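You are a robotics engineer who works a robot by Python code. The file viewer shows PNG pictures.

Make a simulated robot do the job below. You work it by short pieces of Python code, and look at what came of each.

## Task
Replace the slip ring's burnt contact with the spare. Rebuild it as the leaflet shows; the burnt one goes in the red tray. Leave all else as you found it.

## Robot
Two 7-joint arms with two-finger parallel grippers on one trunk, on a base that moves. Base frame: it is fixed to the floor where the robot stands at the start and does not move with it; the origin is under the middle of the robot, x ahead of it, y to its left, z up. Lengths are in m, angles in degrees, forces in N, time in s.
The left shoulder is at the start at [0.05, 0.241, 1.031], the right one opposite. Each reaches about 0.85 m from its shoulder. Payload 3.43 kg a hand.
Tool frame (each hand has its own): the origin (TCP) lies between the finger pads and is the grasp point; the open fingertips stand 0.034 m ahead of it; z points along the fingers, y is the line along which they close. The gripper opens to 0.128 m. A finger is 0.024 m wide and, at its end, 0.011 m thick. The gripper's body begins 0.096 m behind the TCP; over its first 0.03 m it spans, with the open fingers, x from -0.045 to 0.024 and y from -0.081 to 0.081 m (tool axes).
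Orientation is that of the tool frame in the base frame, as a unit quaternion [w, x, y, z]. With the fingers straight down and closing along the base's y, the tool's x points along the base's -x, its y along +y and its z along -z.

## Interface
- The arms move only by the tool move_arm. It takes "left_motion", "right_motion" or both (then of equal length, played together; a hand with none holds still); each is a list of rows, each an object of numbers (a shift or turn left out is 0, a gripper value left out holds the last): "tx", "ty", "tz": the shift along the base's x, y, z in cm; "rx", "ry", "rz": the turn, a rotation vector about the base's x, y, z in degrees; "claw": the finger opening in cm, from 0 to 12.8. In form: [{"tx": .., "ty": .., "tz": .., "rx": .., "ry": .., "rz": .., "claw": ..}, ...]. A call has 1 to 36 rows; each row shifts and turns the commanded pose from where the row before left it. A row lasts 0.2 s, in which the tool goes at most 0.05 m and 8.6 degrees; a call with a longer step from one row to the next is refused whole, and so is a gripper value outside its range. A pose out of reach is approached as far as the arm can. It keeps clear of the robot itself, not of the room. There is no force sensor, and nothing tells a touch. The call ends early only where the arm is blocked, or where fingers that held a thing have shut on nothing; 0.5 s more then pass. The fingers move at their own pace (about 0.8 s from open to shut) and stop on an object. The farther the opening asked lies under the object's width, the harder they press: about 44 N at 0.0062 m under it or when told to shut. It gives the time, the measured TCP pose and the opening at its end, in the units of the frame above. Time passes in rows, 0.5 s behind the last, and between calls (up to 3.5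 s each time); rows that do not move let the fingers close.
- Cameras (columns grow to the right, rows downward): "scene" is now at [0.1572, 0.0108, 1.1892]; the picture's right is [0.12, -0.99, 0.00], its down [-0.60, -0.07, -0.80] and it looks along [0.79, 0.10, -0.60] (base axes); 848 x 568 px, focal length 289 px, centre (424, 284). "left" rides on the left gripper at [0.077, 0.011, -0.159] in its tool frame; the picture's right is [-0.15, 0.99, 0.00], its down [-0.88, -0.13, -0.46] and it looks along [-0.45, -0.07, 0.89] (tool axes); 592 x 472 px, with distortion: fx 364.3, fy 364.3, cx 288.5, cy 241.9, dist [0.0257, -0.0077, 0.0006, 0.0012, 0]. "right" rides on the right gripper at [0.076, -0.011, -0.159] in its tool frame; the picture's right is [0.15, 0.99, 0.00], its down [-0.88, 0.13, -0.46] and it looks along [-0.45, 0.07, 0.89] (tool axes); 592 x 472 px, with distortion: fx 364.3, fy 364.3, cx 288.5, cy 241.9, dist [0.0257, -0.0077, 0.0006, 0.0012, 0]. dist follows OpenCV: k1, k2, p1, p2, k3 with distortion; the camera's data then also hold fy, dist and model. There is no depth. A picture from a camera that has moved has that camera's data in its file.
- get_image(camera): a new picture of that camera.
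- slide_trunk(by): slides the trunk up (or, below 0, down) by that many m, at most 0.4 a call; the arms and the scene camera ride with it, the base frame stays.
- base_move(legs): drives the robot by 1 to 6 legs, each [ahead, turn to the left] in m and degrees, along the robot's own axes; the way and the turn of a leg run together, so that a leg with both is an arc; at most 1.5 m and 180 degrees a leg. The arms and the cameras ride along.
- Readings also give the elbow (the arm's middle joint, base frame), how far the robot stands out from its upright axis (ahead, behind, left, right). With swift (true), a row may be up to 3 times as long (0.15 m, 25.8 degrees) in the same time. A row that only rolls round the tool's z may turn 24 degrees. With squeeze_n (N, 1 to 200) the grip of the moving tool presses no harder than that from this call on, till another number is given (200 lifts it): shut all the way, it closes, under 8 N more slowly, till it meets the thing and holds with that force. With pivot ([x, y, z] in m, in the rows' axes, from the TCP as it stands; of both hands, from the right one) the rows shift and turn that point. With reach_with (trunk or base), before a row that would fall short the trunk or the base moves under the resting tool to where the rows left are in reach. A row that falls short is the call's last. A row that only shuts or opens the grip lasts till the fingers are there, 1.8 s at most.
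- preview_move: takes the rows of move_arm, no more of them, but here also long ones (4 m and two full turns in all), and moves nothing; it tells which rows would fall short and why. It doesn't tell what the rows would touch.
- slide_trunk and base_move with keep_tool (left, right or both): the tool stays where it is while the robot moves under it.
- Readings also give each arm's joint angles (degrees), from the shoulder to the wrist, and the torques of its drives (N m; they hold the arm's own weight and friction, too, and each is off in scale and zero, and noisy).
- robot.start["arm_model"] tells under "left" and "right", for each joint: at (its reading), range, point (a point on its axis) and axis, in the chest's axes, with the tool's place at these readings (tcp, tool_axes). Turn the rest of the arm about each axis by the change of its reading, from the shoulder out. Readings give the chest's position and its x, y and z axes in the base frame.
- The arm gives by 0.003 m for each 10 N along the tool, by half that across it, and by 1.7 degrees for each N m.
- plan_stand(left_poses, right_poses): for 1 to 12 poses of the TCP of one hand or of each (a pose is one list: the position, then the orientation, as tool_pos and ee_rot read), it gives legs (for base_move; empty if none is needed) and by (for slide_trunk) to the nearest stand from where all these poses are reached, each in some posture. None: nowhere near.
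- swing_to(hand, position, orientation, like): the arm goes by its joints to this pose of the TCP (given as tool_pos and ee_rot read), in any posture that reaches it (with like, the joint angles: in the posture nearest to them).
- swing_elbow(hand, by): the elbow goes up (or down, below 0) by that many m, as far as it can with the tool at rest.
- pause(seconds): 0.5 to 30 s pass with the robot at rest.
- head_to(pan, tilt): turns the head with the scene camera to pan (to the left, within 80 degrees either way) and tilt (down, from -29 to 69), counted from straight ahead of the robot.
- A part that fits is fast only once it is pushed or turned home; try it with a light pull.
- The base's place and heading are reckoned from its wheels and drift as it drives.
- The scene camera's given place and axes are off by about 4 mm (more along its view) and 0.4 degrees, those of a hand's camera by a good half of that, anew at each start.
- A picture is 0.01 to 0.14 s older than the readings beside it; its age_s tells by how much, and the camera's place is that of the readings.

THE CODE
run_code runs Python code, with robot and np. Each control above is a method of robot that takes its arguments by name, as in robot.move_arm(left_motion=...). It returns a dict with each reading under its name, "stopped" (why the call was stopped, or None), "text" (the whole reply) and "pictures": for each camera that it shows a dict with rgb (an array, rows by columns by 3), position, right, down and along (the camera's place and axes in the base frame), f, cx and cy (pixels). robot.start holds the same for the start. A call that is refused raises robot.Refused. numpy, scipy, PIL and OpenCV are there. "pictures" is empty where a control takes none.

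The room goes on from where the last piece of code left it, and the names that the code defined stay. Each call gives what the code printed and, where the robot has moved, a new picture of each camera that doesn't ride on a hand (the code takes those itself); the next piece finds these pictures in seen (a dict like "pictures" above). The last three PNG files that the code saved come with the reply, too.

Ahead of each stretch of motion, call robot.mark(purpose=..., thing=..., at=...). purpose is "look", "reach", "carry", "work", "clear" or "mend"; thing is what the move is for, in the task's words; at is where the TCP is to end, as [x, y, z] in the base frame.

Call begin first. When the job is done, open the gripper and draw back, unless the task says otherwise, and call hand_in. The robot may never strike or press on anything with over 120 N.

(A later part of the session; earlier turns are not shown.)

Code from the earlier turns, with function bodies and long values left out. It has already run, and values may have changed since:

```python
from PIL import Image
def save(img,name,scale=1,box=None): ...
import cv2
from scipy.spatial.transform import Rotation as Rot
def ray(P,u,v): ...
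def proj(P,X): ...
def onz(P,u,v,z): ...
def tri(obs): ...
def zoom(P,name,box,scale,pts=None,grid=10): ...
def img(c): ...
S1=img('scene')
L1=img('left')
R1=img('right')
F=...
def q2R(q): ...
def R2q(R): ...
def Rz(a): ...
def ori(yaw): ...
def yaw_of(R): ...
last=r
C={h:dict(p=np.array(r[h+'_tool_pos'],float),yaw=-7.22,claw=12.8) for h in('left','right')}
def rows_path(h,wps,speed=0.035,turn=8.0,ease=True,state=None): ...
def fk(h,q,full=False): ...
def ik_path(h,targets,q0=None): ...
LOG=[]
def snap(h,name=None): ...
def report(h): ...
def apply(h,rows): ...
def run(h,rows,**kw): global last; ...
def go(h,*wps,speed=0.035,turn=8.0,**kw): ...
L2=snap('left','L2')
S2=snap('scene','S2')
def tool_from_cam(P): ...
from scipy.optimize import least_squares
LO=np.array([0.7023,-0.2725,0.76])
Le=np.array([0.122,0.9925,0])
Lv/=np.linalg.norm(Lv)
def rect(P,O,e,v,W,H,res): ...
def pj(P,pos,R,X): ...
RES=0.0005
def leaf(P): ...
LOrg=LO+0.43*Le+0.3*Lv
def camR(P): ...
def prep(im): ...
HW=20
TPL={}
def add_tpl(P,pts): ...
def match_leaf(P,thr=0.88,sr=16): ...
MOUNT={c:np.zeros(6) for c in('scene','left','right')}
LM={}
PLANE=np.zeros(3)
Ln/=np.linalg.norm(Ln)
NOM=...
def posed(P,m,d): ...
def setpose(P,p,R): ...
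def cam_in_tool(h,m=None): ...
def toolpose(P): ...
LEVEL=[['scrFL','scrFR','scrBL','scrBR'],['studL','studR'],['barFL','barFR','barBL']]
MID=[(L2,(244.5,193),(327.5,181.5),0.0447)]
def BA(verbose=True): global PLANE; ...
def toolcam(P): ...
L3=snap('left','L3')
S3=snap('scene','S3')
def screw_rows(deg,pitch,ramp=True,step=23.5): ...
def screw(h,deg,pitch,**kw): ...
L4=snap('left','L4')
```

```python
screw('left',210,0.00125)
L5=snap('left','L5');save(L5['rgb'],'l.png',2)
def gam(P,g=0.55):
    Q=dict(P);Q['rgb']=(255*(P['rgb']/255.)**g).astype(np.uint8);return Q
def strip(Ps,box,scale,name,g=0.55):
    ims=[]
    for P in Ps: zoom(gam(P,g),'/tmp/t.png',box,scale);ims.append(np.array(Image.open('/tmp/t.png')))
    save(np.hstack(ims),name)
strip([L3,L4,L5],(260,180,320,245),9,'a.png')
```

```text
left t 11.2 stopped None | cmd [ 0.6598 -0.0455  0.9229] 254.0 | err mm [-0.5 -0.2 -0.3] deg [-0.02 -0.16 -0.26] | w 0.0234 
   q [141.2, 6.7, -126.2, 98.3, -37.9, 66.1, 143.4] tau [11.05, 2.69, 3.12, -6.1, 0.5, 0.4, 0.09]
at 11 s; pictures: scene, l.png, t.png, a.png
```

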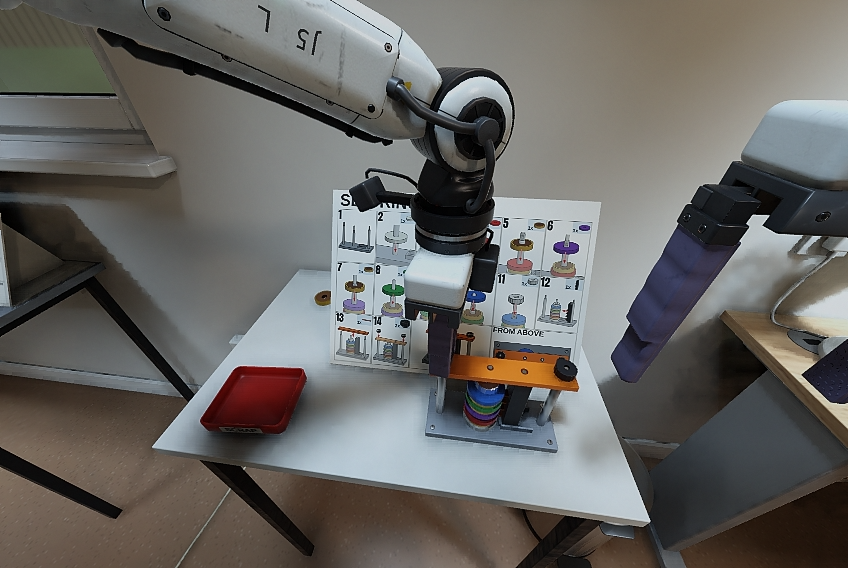

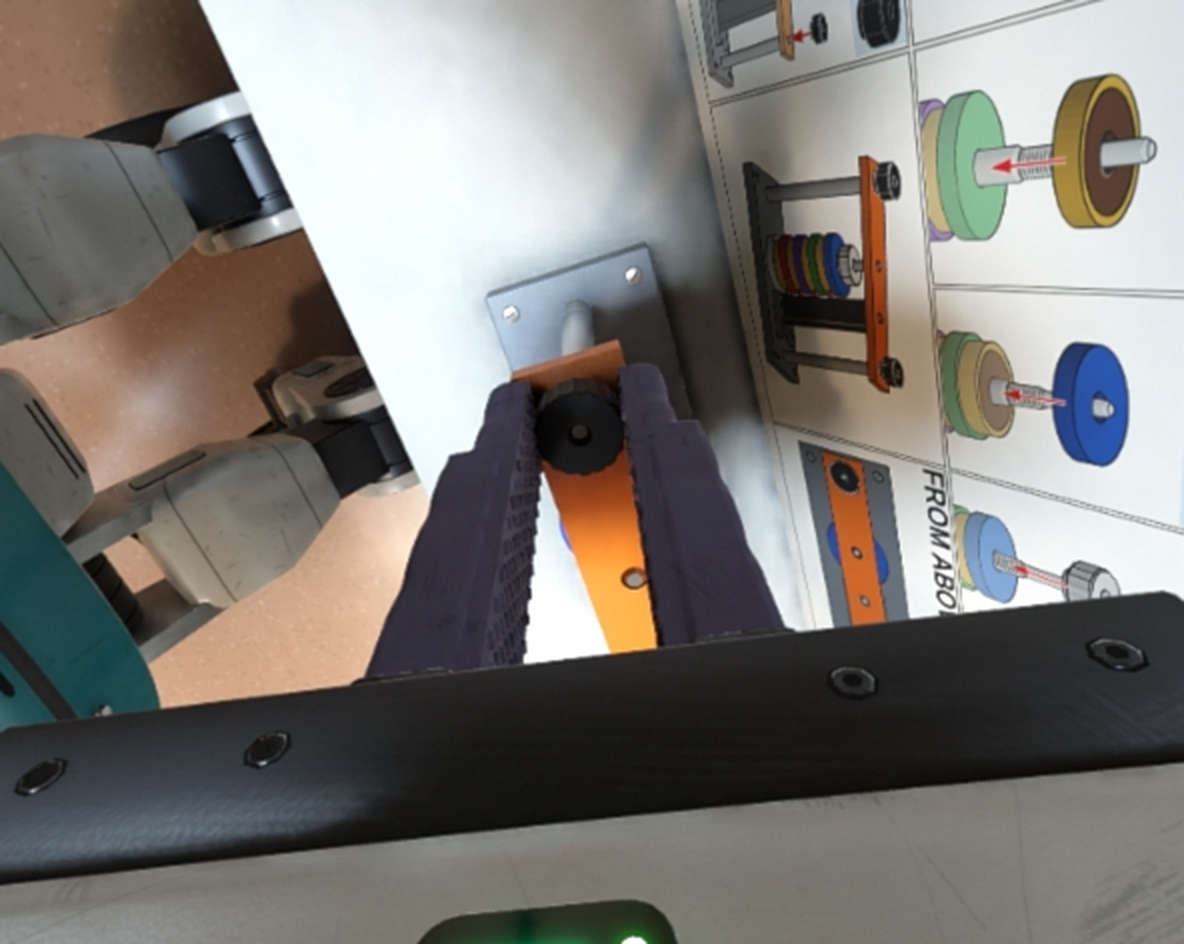

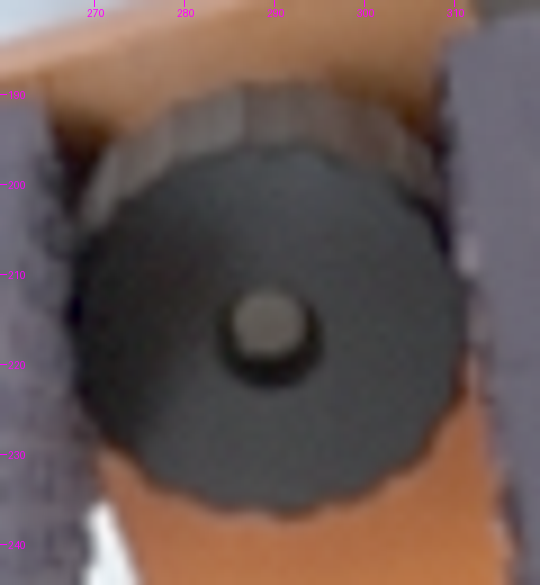

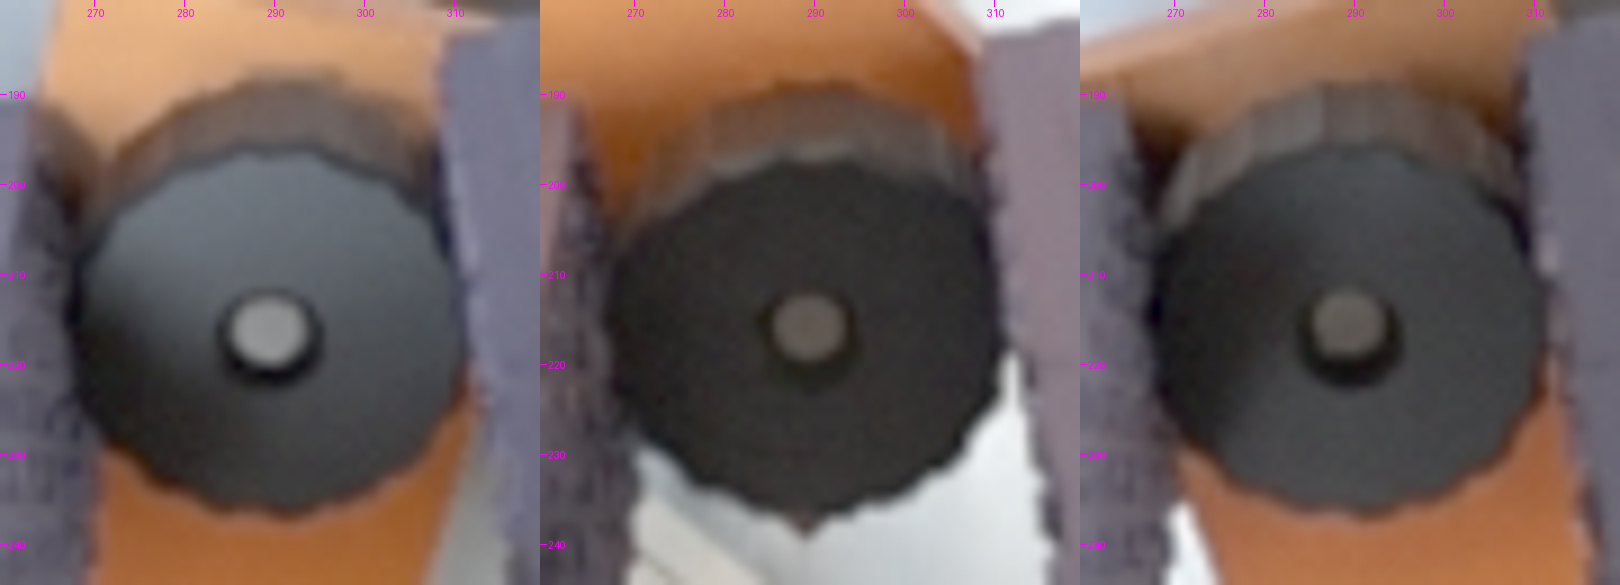

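```python
from scipy.ndimage import map_coordinates,gaussian_filter1d
def strip(Ps,box,scale,name,g=0.55,pts=None):
    ims=[]
    for i,P in enumerate(Ps): zoom(gam(P,g),name,box,scale,pts=None if pts is None else pts[i]);ims.append(np.array(Image.open(name)))
    save(np.hstack(ims),name)
def PJ(P,X): return pj(P,P['position'],camR(P),np.asarray(X,float))
def circ(c,r,n=48):
    a=np.linspace(0,2*np.pi,n,endpoint=False);return np.array(c)+r*np.stack([np.cos(a),np.sin(a),0*a],1)
def fitcircle(P,c,r,sr=0.0012,arcs=None,fixr=False,sign=0,it=3,g=0.6):
    """horizontal circle (in P's frame), returns centre, radius, rms"""
    c=np.array(c,float);im=(P['rgb']/255.)**g
    a=np.radians(np.arange(0,360,5.)) if arcs is None else np.radians(np.concatenate([np.arange(a0,a1,3.) for a0,a1 in arcs]))
    dirs=np.stack([np.cos(a),np.sin(a),0*a],1)
    for k in range(it):
        rr=np.linspace(r-sr,r+sr,41)
        uv=PJ(P,c+dirs[:,None,:]*rr[None,:,None])
        pr=np.stack([map_coordinates(im[...,ch],[uv[...,1],uv[...,0]],order=1) for ch in range(3)],-1)
        d=gaussian_filter1d(pr,max(1,0.00025/(rr[1]-rr[0])),axis=1,order=1,mode='nearest')
        gm=np.linalg.norm(d,axis=2) if sign==0 else np.maximum(sign*d.sum(2),0)
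        j=gm.argmax(1);w=gm.max(1)*((j>1)&(j<39));w=np.minimum(w/np.percentile(w,60),1)
        pts=c+dirs*rr[j][:,None]
        f=lambda x:w*(np.linalg.norm(pts[:,:2]-x[:2],axis=1)-(r if fixr else x[2]))*1000
        s=least_squares(f,[c[0],c[1]]+([] if fixr else [r]),loss='cauchy',f_scale=0.15,x_scale=0.001)
        c[:2]=s.x[:2];r=r if fixr else s.x[2];sr=max(sr*0.75,0.0006)
    return c,r,float(np.median(np.abs(f(s.x))))
def addc(k,P,r,sr=0.001,sign=0,fixr=False):
    c,rr,e=fitcircle(P,LM[k],r,sr,sign=sign,fixr=fixr);u,v=PJ(P,c)
    print(k,P['name'],'off mm',((c-LM[k])*1000).round(2)[:2],'r',round(rr*1000,2),'e',round(e,2))
    F[k]=[o for o in F[k] if o[0] is not P]+[(P,u,v)]
def reg(P):
    if 'raw' not in P:
        P['raw']=(P['position'].copy(),Rot.from_matrix(camR(P)).as_matrix());setpose(P,*posed(P,MOUNT[P['cam']],np.zeros(6)))
    return P
for P_ in LOG: reg(P_)
_snap=snap
def snap(h,name=None): return reg(_snap(h,name))
print([(P_['name'],match_leaf(P_)) for P_ in (L3,L4,L5,S3)])
for P_ in(L1,L2,L3,L4,L5): addc('studL',P_,0.0021,0.001,sign=-1);addc('scrFL',P_,0.0037,0.0012)
for P_ in(L1,L2,L3,L5): addc('scrBL',P_,0.0037,0.0012)
for P_ in(L2,L4,L5): addc('shaft',P_,0.0026,0.001,sign=-1)
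for P_ in(L2,L4): addc('pin',P_,0.0026,0.001,sign=-1)
BA()
for P_ in(L2,L3,L4,L5):
    p,R=toolpose(P_);print(P_['name'],p,np.degrees((Rot.from_matrix(R)*ori(P_['cmd'][1]).inv()).as_rotvec()).round(2),P_['cmd'],'stud in tool',R.T@(LM['studL']-p))
```

```text
[('L3', 10), ('L4', 9), ('L5', 11), ('S3', 29)]
studL L1 off mm [ 0.04 -0.07] r 2.11 e 0.03
scrFL L1 off mm [ 0.22 -0.46] r 3.13 e 0.13
studL L2 off mm [ 0.13 -0.15] r 2.21 e 0.05
scrFL L2 off mm [ 0.14 -0.63] r 3.38 e 0.08
studL L3 off mm [ 0.52 -1.09] r 2.11 e 0.04
scrFL L3 off mm [ 0.3  -1.18] r 3.36 e 0.08
studL L4 off mm [ 0.35 -0.34] r 2.06 e 0.03
scrFL L4 off mm [ 0.25 -0.05] r 2.9 e 0.06
studL L5 off mm [0.84 0.54] r 2.06 e 0.05
scrFL L5 off mm [0.36 0.65] r 3.0 e 0.07
scrBL L1 off mm [ 0.63 -0.34] r 3.25 e 0.09
scrBL L2 off mm [ 0.6  -0.25] r 3.24 e 0.07
scrBL L3 off mm [ 0.89 -0.74] r 3.03 e 0.07
scrBL L5 off mm [0.48 0.64] r 3.05 e 0.07
shaft L2 off mm [-0.03  0.12] r 2.75 e 0.06
shaft L4 off mm [0.69 0.74] r 2.78 e 0.03
shaft L5 off mm [0.47 1.05] r 2.53 e 0.04
pin L2 off mm [-0.03  0.06] r 2.71 e 0.07
pin L4 off mm [0.31 0.52] r 2.67 e 0.03
scene [-1.5 -1.2  4.1] [-0.25 -0.06 -0.07] sd [1.  1.3 1.3]
left [-0.5 -0.6  2.8] [-0.09  0.16  0.1 ] sd [0.3 0.7 1.3]
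right [ 0.6  1.3 -1.9] [-0.18 -0.14  0.  ] sd [1.  1.  1.5]
[('S1', 26, 0.16), ('L1', 26, 0.11), ('R1', 15, 0.2), ('L2', 18, 0.11), ('S2', 13, 0.05), ('L3', 13, 0.1), ('S3', 13, 0.05), ('L4', 13, 0.12), ('L5', 15, 0.13)]
scrFL [ 0.6346 -0.0344  0.7689] [0.3 0.4 2. ]
scrFR [ 0.6134 -0.1969  0.7689] [0.6 0.8 2. ]
scrBL [ 0.6884 -0.0412  0.7689] [0.4 0.4 2. ]
scrBR [ 0.668  -0.2041  0.7688] [0.6 0.8 2. ]
studL [ 0.6604 -0.0455  0.8979] [0.3 0.3 1.6]
studR [ 0.6413 -0.1925  0.8979] [0.5 0.7 1.6]
pin [ 0.6471 -0.1466  0.8831] [0.4 0.5 1.7]
barFL [ 0.6463 -0.0289  0.8824] [0.3 0.3 1.6]
barFR [ 0.6245 -0.2061  0.8823] [0.6 0.7 1.7]
barBL [ 0.6782 -0.0327  0.8825] [0.3 0.4 1.7]
shaft [ 0.6527 -0.1051  0.8843] [0.3 0.4 1.7]
L2 [ 0.6587 -0.0479  0.9539] [ 0.16  0.19 -0.02] (array([ 0.6587, -0.0473,  0.955 ]), -69.99999999999999) stud in tool [0.0014 0.0026 0.0561]
L3 [ 0.6601 -0.0453  0.9213] [ 0.17 -0.09 -0.27] (array([ 0.6598, -0.0455,  0.9215]), -76.0) stud in tool [-0.0003  0.0002  0.0234]
L4 [ 0.6605 -0.0458  0.9213] [-0.04  0.17  0.17] (array([ 0.6598, -0.0455,  0.9222]), 44.0) stud in tool [-0.0002  0.0002  0.0234]
L5 [ 0.6604 -0.0453  0.9219] [ 0.04 -0.19 -0.25] (array([ 0.6598, -0.0455,  0.9229]), 254.00000000000003) stud in tool [-0.0003  0.      0.0241]
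at 11 s; pictures: none, as the robot has not moved
```

```python
def regrip_rows(h,deg,opening,dz=0.0,dxy=(0,0)):
    rows=[dict(claw=opening)]+screw_rows(deg,0)
    n=len(rows)-1
    for w in rows[1:]: w['tz']=dz*100/n;w['tx']=dxy[0]*100/n;w['ty']=dxy[1]*100/n
    return rows+[dict(),dict(claw=0.0)]
def runs(h,rows,**kw):
    rows=[{k:float(v) for k,v in w.items()} or {'tz':0.0} for w in rows]
    try: return run(h,rows,**kw)
    except robot.Refused as e:
        print('refused',e); return run(h,rows,swift=True,**kw)
def locate(P,extra=()):
    """refine this picture's pose on the known landmarks"""
    match_leaf(P)
    ks=[(LM[k],o[1:3]) for k in F if k in LM for o in F[k] if o[0] is P]
    X=np.array([k[0] for k in ks]);uv=np.array([k[1] for k in ks])
    def fun(d):
        p,R=posed(P,MOUNT[P['cam']],d)
        return np.r_[((pj(P,p,R,X)-uv)/0.2).ravel(),d/np.r_[[0.0004]*3,[0.0012]*3]]
    if len(ks):
        s=least_squares(fun,np.zeros(6),loss='soft_l1',f_scale=2,x_scale=0.001);P['d']=s.x;setpose(P,*posed(P,MOUNT[P['cam']],s.x))
    if P['cam']!='scene':
        p,R=toolpose(P);print(P['name'],len(ks),'marks; tool',p,'minus cmd mm',((p-P['cmd'][0])*1000).round(1),'tilt',np.degrees((Rot.from_matrix(R)*ori(P['cmd'][1]).inv()).as_rotvec()).round(2))
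        return p,R
robot.mark(purpose='work',thing='left thumb nut',at=[0.6602,-0.0455,0.9245])
rows=regrip_rows('left',-330,3.4,dz=-0.001,dxy=(0.0003,0))+screw_rows(330,0.003)
runs('left',rows)
L6=snap('left','L6');addc('studL',L6,0.0021,sign=-1);F['studL'].pop();addc('scrFL',L6,0.0032);addc('scrBL',L6,0.0032);locate(L6)
strip([L3,L5,L6],(260,165,320,245),9,'a.png')
```

```text
left t 19.8 stopped None | cmd [ 0.6601 -0.0455  0.9246] 254.0 | err mm [-1.3 -1.7 -2.1] deg [-0.18 -0.14  0.06] | w 0.0234 
   q [140.6, 7.5, -125.5, 98.5, -38.9, 66.4, 144.2] tau [11.75, 3.16, 3.77, -6.21, 0.53, 0.64, 0.04]
studL L6 off mm [-0.32  0.67] r 2.0 e 0.04
scrFL L6 off mm [0.07 0.39] r 3.47 e 0.05
scrBL L6 off mm [-0.32  0.32] r 3.3 e 0.05
L6 13 marks; tool [ 0.6602 -0.0445  0.9224] minus cmd mm [ 0.1  1.  -2.2] tilt [-0.22 -0.26 -0.12]
at 20 s; pictures: scene, a.png
```

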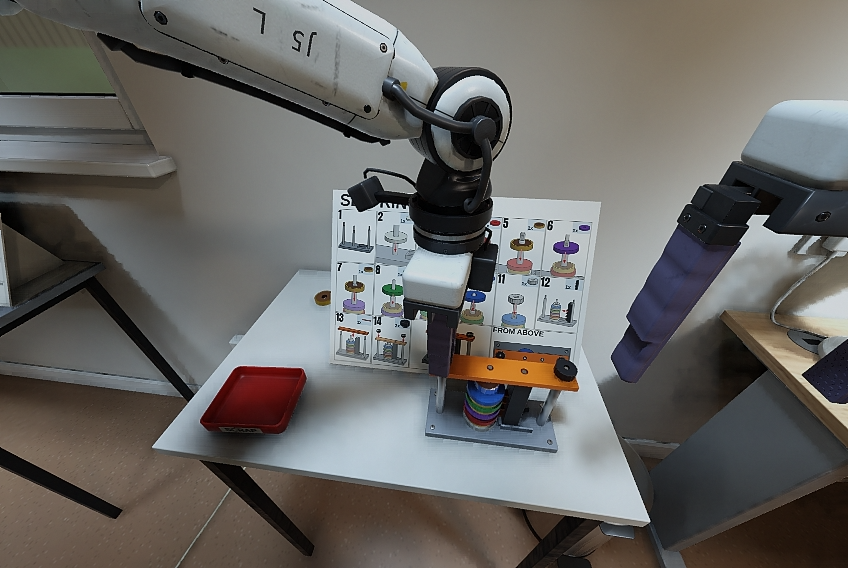

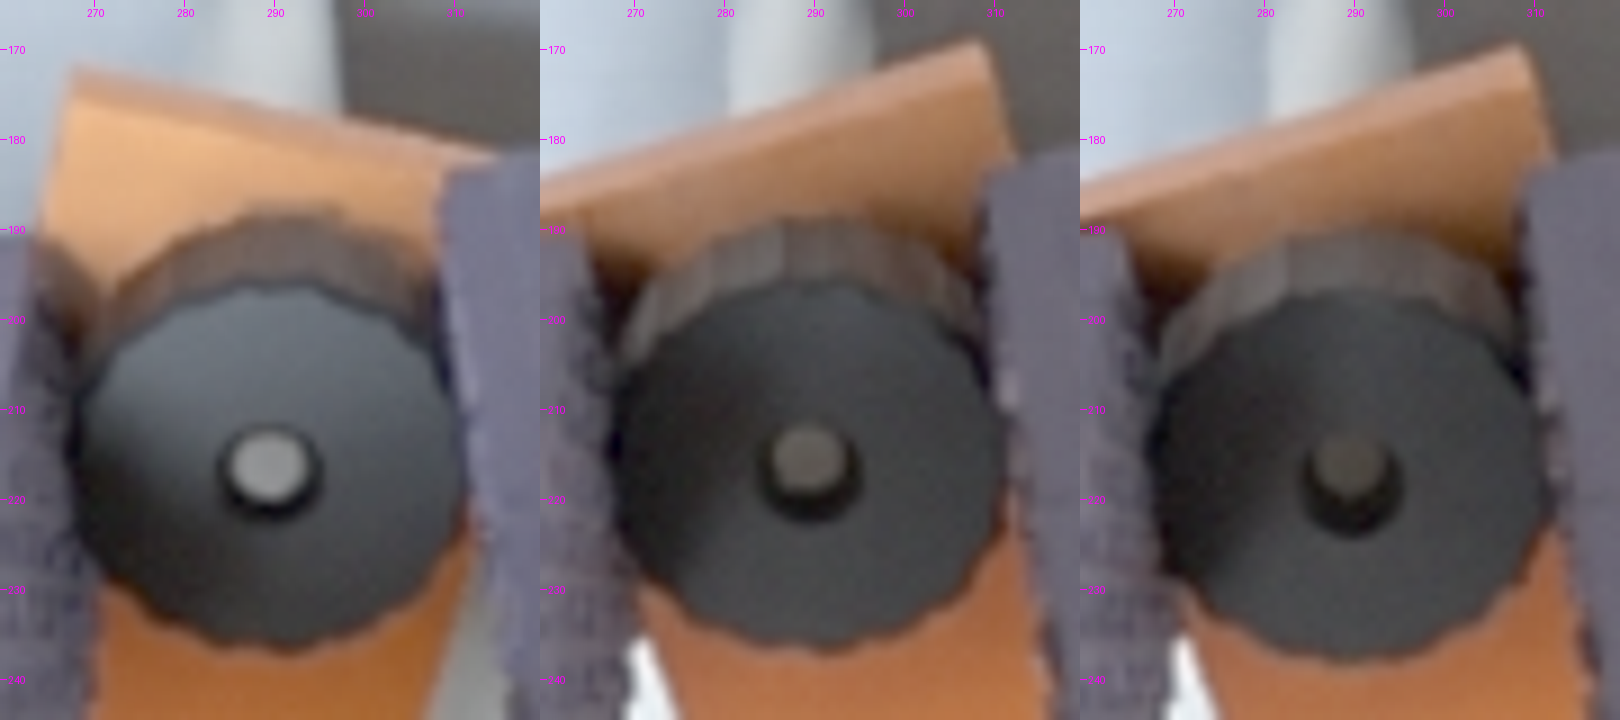

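```python
rows=regrip_rows('left',-330,3.4,dz=-0.0013)+screw_rows(330,0.003)
runs('left',rows)
L7=snap('left','L7');addc('scrFL',L7,0.0032);addc('scrBL',L7,0.0032);locate(L7)
strip([L3,L6,L7],(260,165,320,245),9,'a.png')
```

```text
left t 28.2 stopped None | cmd [ 0.6601 -0.0455  0.9261] 254.0 | err mm [-0.4  0.8 -1.5] deg [-0.05 -0.32 -0.01] | w 0.0233 
   q [140.6, 7.5, -125.1, 98.2, -39.0, 67.1, 144.5] tau [10.69, 2.85, 3.35, -5.59, 0.5, 0.65, 0.1]
scrFL L7 off mm [0.94 0.47] r 2.94 e 0.06
scrBL L7 off mm [0.88 0.11] r 3.02 e 0.04
L7 13 marks; tool [ 0.6607 -0.0445  0.9243] minus cmd mm [ 0.6  1.  -1.8] tilt [ 0.06 -0.24  0.02]
at 28 s; pictures: scene, a.png
```

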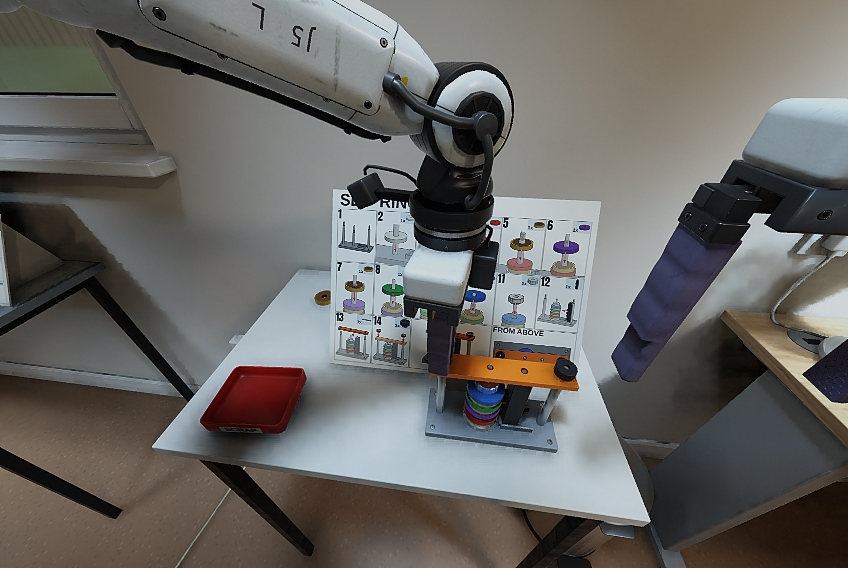

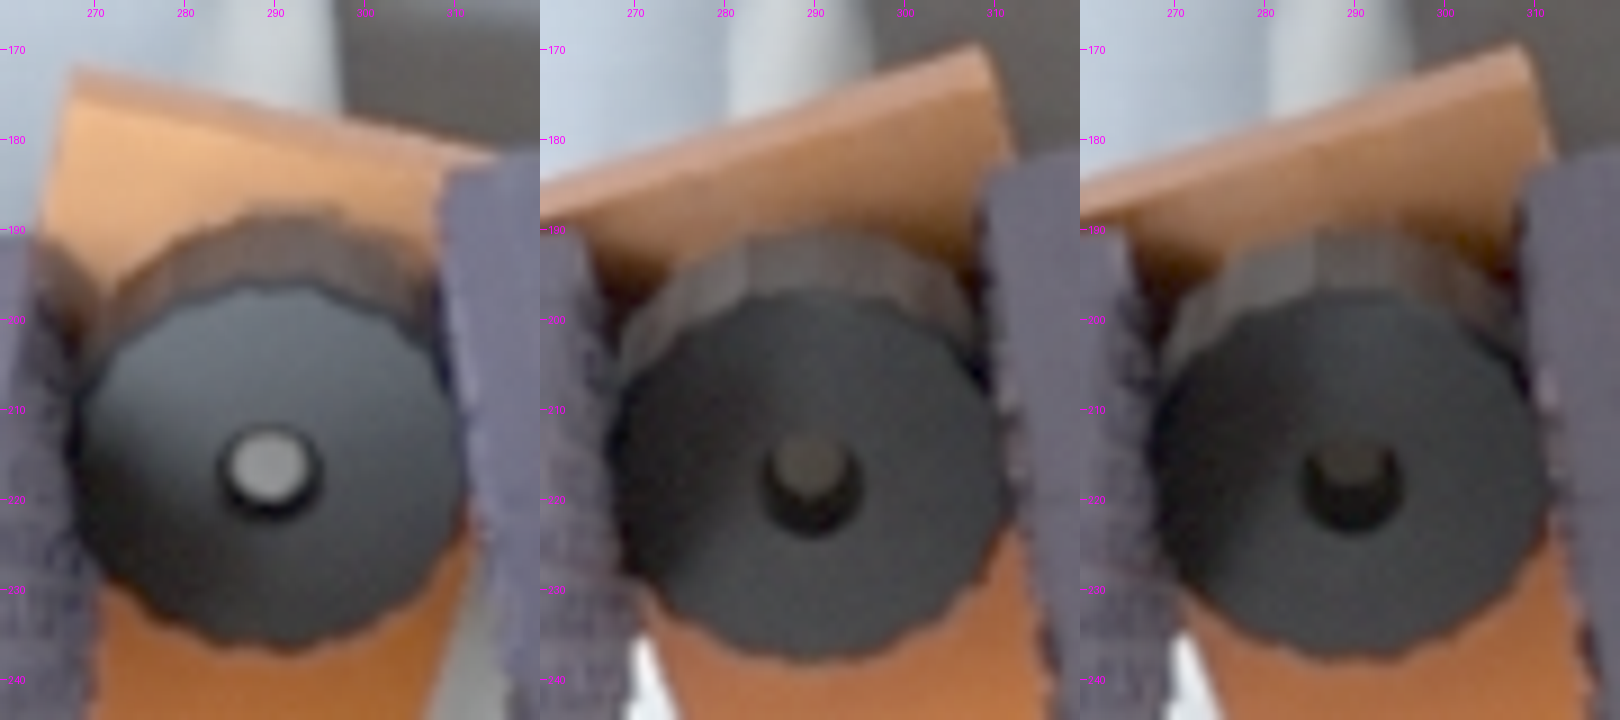

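```python
runs('left',[dict(tz=0.2)])
L8=snap('left','L8');addc('scrFL',L8,0.0032);addc('scrBL',L8,0.0032);locate(L8)
strip([L6,L7,L8],(260,165,320,245),9,'a.png')
```

```text
left t 28.5 stopped None | cmd [ 0.6601 -0.0455  0.9281] 254.0 | err mm [-0.4  0.8 -3.4] deg [-0.05 -0.32 -0.1 ] | w 0.0233 
   q [140.7, 7.5, -125.0, 98.2, -39.0, 67.1, 144.4] tau [12.73, 4.37, 4.28, -5.96, 0.43, 0.73, 0.03]
scrFL L8 off mm [1.01 0.59] r 2.91 e 0.06
scrBL L8 off mm [0.88 0.15] r 3.0 e 0.04
L8 13 marks; tool [ 0.6607 -0.0445  0.9243] minus cmd mm [ 0.6  1.  -3.8] tilt [ 0.08 -0.2  -0.06]
at 29 s; pictures: scene, a.png
```

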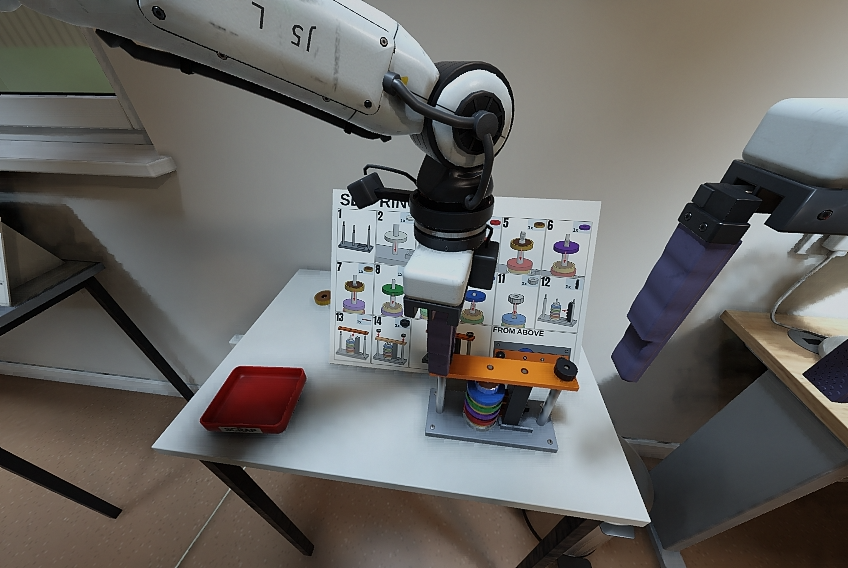

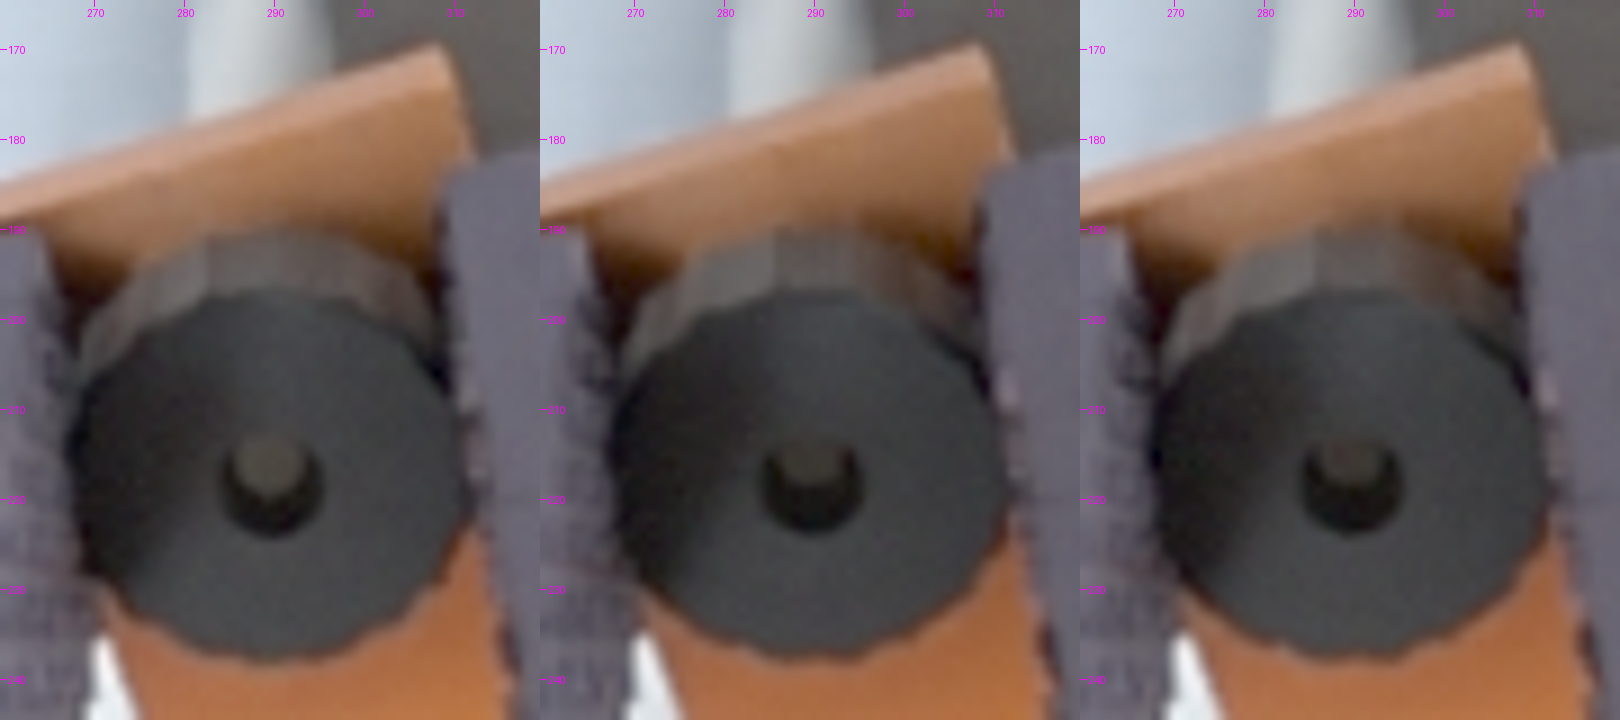

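```python
def stroke_out(h,deg,zgrip,opening,pitch=0.0015,bias=0.0022):
    dz=zgrip-C[h]['p'][2]
    rows=[dict(tz=dz*100)]+regrip_rows(h,-deg,opening)+screw_rows(deg,pitch+bias*360/deg)
    if len(rows)>36: rows=[w for w in rows if w]
    return runs(h,rows)
stroke_out('left',330,0.9252,3.4)
L9=snap('left','L9');addc('scrFL',L9,0.0032);addc('scrBL',L9,0.0032);locate(L9)
strip([L6,L7,L9],(260,165,320,245),9,'a.png')
```

```text
left t 36.9 stopped None | cmd [ 0.6601 -0.0455  0.9288] 254.0 | err mm [ 0.   0.5 -2.7] deg [ 0.07 -0.09  0.31] | w 0.0233 
   q [139.8, 8.1, -123.9, 97.9, -40.0, 68.1, 145.3] tau [11.98, 2.64, 4.18, -5.88, 0.6, -0.18, 0.09]
scrFL L9 off mm [0.82 0.31] r 3.5 e 0.06
scrBL L9 off mm [0.63 0.73] r 3.0 e 0.05
L9 13 marks; tool [ 0.6608 -0.0444  0.9262] minus cmd mm [ 0.7  1.1 -2.6] tilt [ 0.02 -0.11  0.11]
at 37 s; pictures: scene, a.png
```

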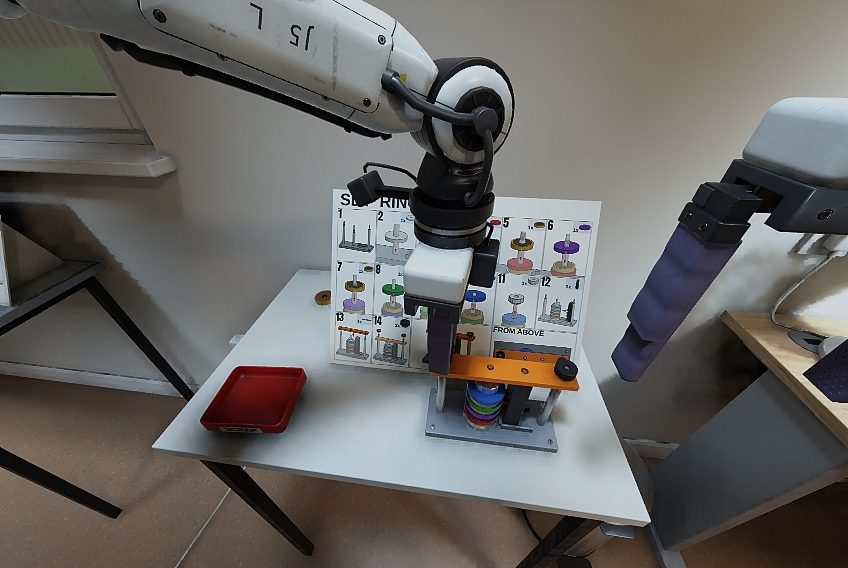

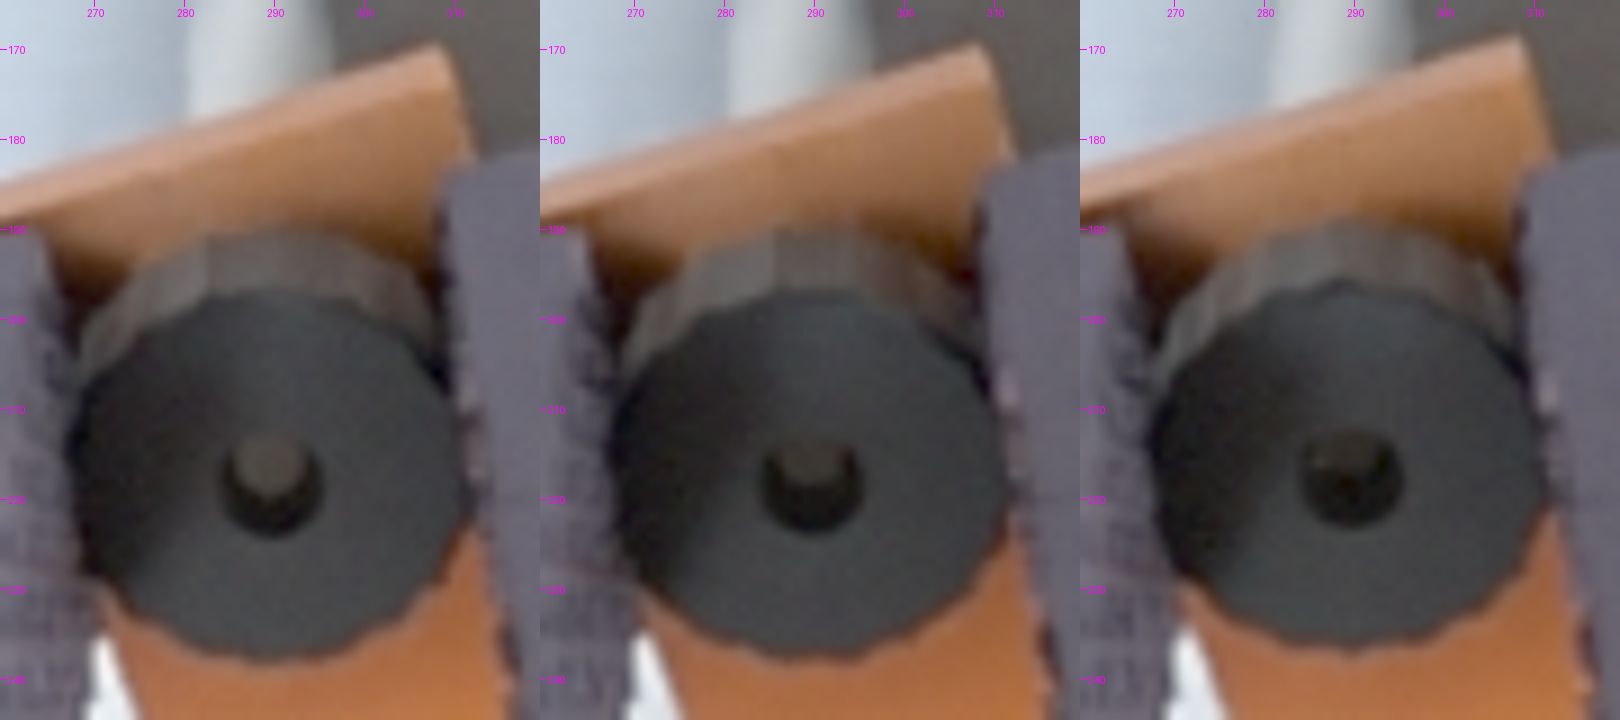

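```python
tot=1320
for i in range(3):
    stroke_out('left',330,0.9211+tot/360*0.0015,3.4);tot+=330
    Lx=snap('left','Lk%d'%tot);p,R=locate(Lx)
    lag=(C['left']['p'][2]-(p[2]+last['left_tool_pos'][2])/2)*1000;print(tot,'lag',lag)
    if lag<1.7 or last['stopped']:break
strip([L7,L9,Lx],(260,165,320,245),9,'a.png')
```

```text
left t 46.1 stopped None | cmd [ 0.6601 -0.0455  0.9302] 254.0 | err mm [-1.  -0.8 -1.3] deg [-0.16  0.02 -0.1 ] | w 0.0232 
   q [139.3, 8.7, -122.9, 97.7, -40.8, 69.0, 145.5] tau [9.61, 2.39, 2.36, -4.57, -0.05, 0.12, 0.07]
Lk1650 11 marks; tool [ 0.6604 -0.0447  0.9285] minus cmd mm [ 0.3  0.8 -1.7] tilt [-0.05 -0.11 -0.16]
1650 lag 1.476529063710319
at 46 s; pictures: scene, a.png
```

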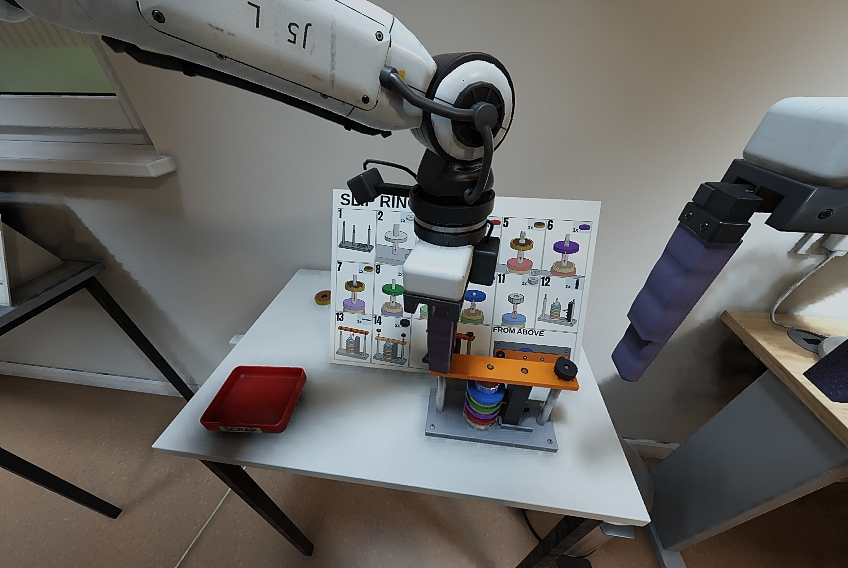

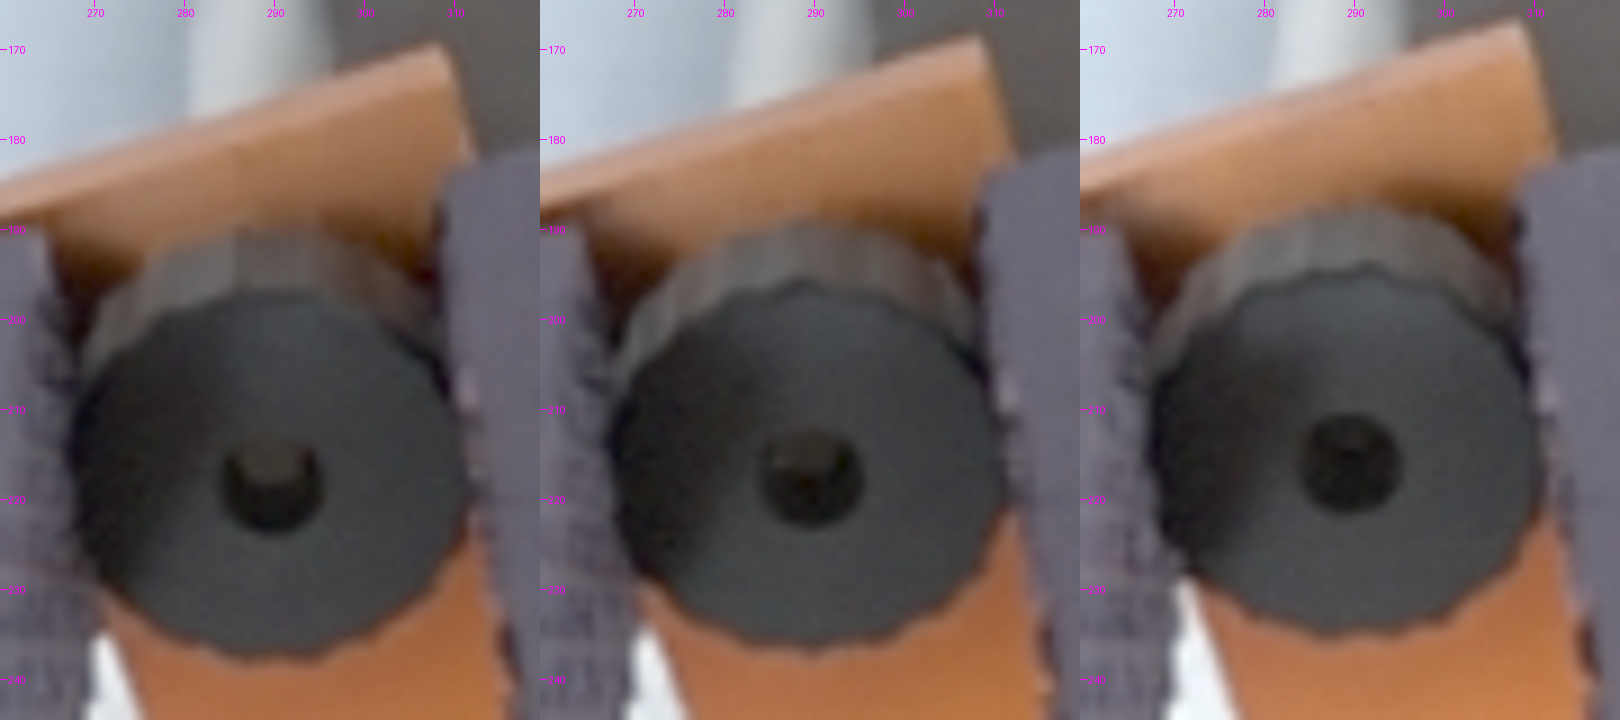

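```python
robot.mark(purpose='carry',thing='left thumb nut',at=[0.70,0.055,0.799])
runs('left',[dict(tz=0.2),dict(tz=0.2)])
L10=snap('left','L10');p,R=locate(L10)
if C['left']['p'][2]-p[2]<0.0025:
    runs('left',[dict(tz=0.5),dict(tz=0.8),dict(tz=0.8)])
    L11=snap('left','L11');p,R=locate(L11)
    strip([Lx,L10,L11],(260,150,320,245),9,'a.png')
    S4=snap('scene','S4');zoom(S4,'b.png',(410,320,500,395),10)
```

```text
left t 46.8 stopped None | cmd [ 0.6601 -0.0455  0.9342] 254.0 | err mm [-0.2 -0.3 -2.2] deg [-0.16  0.02 -0.1 ] | w 0.0232 
   q [139.5, 8.8, -122.7, 97.5, -40.5, 69.5, 145.4] tau [10.01, 2.65, 2.57, -4.57, 0.03, 0.16, 0.07]
L10 11 marks; tool [ 0.6596 -0.0446  0.932 ] minus cmd mm [-0.5  0.9 -2.1] tilt [-0.11 -0.17 -0.18]
left t 47.7 stopped None | cmd [ 0.6601 -0.0455  0.9552] 254.0 | err mm [-0.2 -1.2 -2.6] deg [-0.16  0.02 -0.1 ] | w 0.0232 
   q [140.8, 9.1, -121.4, 95.5, -39.2, 72.6, 144.5] tau [9.46, 2.48, 2.37, -5.21, 0.05, 0.17, 0.03]
L11 11 marks; tool [ 0.6599 -0.0455  0.9529] minus cmd mm [-0.2  0.  -2.2] tilt [-0.   -0.16 -0.16]
at 48 s; pictures: scene, a.png, b.png
```

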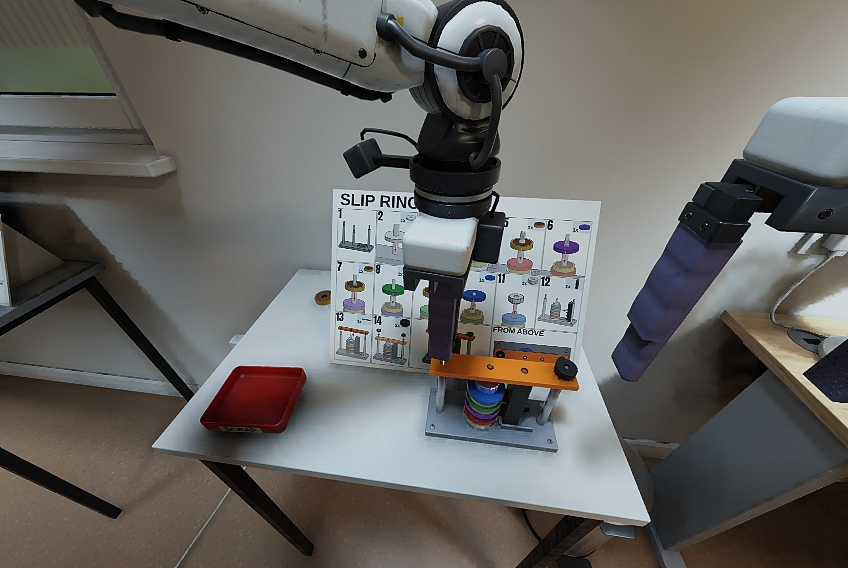

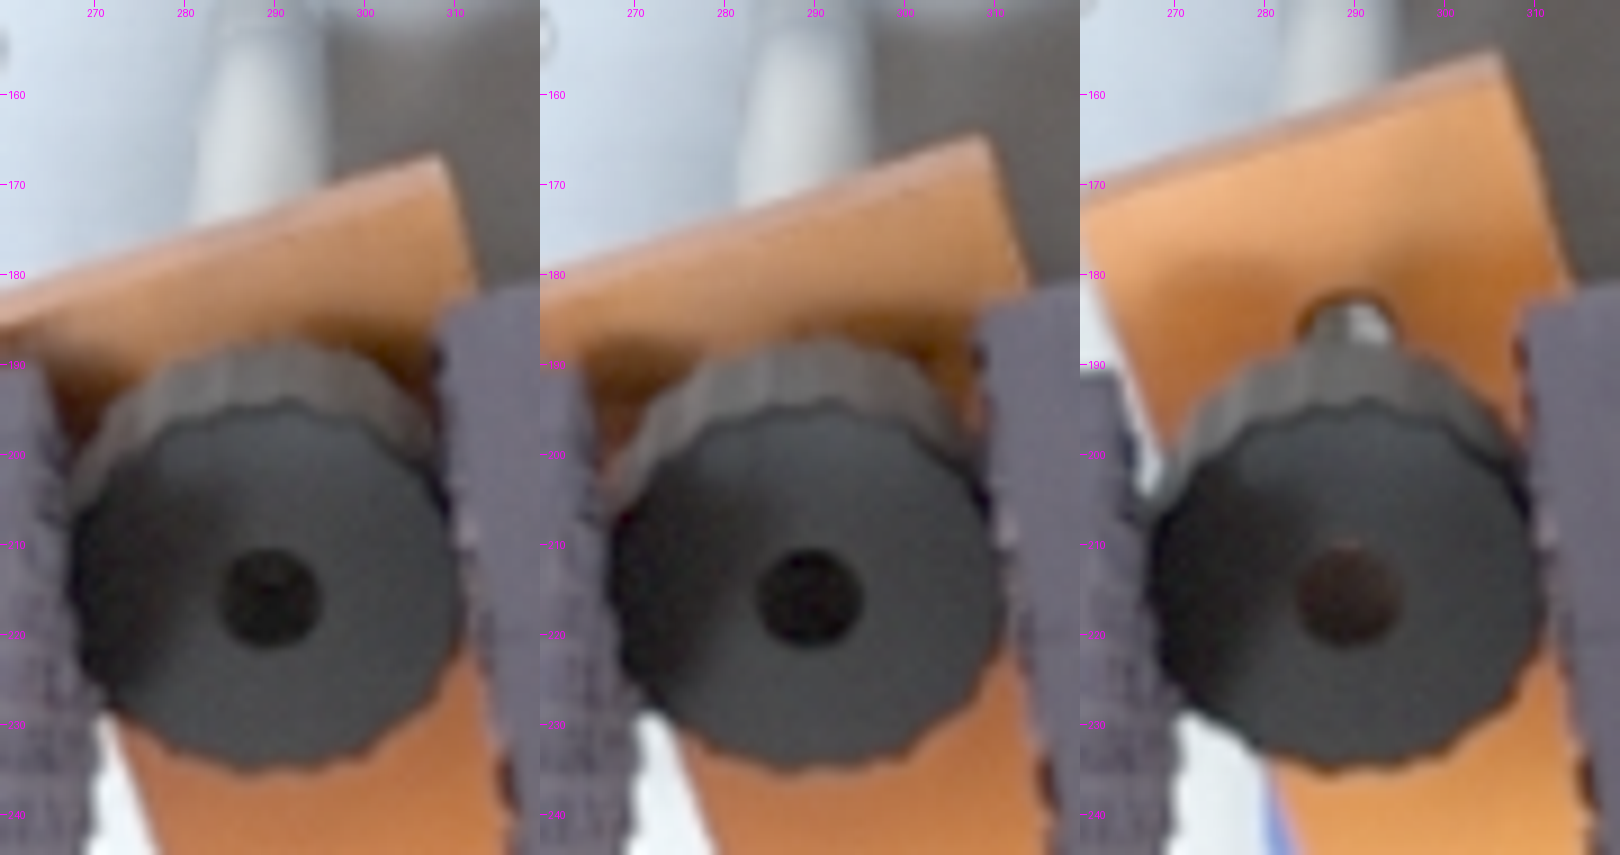

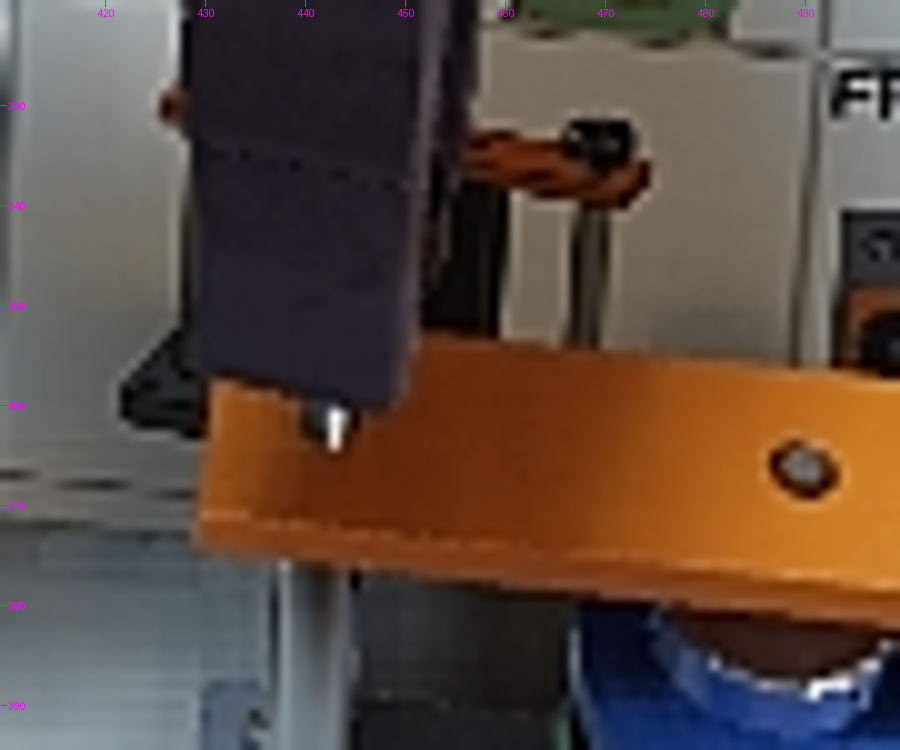

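```python
def edge_pts(P,a,b,n=15,sr=5,sign=0,g=1.0):
    a=np.array(a,float);b=np.array(b,float);t=(b-a)/np.linalg.norm(b-a);nn=np.array([-t[1],t[0]]);out=[]
    im=(P['rgb']/255.)**g;s=np.linspace(-sr,sr,int(20*sr)+1)
    for k in np.linspace(0,1,n):
        c=a+(b-a)*k
        pr=sum(np.stack([map_coordinates(im[...,ch],[c[1]+s*nn[1]+o*t[1],c[0]+s*nn[0]+o*t[0]],order=1) for ch in range(3)],-1) for o in(-1,0,1))
        d=gaussian_filter1d(pr,6,axis=0,order=1,mode='nearest');gm=np.linalg.norm(d,axis=1) if sign==0 else sign*d.sum(1)
        out.append(c+nn*s[gm.argmax()])
    return np.array(out)
E={'L2':(L2,edge_pts(L2,(206,20),(165,215))),'L4':(L4,edge_pts(L4,(335,10),(555,270))),'L5':(L5,edge_pts(L5,(105,12),(210,245))),'S':(S4,edge_pts(S4,(200,456),(600,517),sr=4))}
for z in(0.755,0.758,0.761):
    o=[]
    for k,(P_,pts) in E.items():
        X=np.array([onz(P_,*p,z) for p in pts]);c=np.polyfit(X[:,1]+0.05,X[:,0],1);o.append((k,round(np.degrees(np.arctan(c[0])),2),round(c[1],4)))
    print(z,o)
zoom(L1,'a.png',(135,50,190,150),10);zoom(S1,'b.png',(415,415,475,450),16)
print(onz(L1,151.3,58.3,0.7686),onz(S1,424.6,431,0.7686))
for P_,uv in((S1,(425,435)),(L1,(155.2,58))):
    top=onz(L1,151.3,58.3,0.7686);zs=np.linspace(0.75,0.77,81);d=[np.linalg.norm(PJ(P_,[top[0],top[1],z])-uv) for z in zs];print(zs[np.argmin(d)],min(d))
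```

```text
0.755 [('L2', np.float64(7.46), np.float64(0.5589)), ('L4', np.float64(7.45), np.float64(0.559)), ('L5', np.float64(7.46), np.float64(0.5588)), ('S', np.float64(7.59), np.float64(0.5576))]
0.758 [('L2', np.float64(7.46), np.float64(0.5595)), ('L4', np.float64(7.45), np.float64(0.5594)), ('L5', np.float64(7.46), np.float64(0.5599)), ('S', np.float64(7.59), np.float64(0.5567))]
0.761 [('L2', np.float64(7.46), np.float64(0.5602)), ('L4', np.float64(7.45), np.float64(0.5598)), ('L5', np.float64(7.46), np.float64(0.5611)), ('S', np.float64(7.59), np.float64(0.5558))]
[ 0.6277 -0.0233  0.7686] [ 0.6274 -0.0233  0.7686]
0.756 0.44846885387632224
0.758 0.17812007934577986
at 48 s; pictures: a.png, b.png
```

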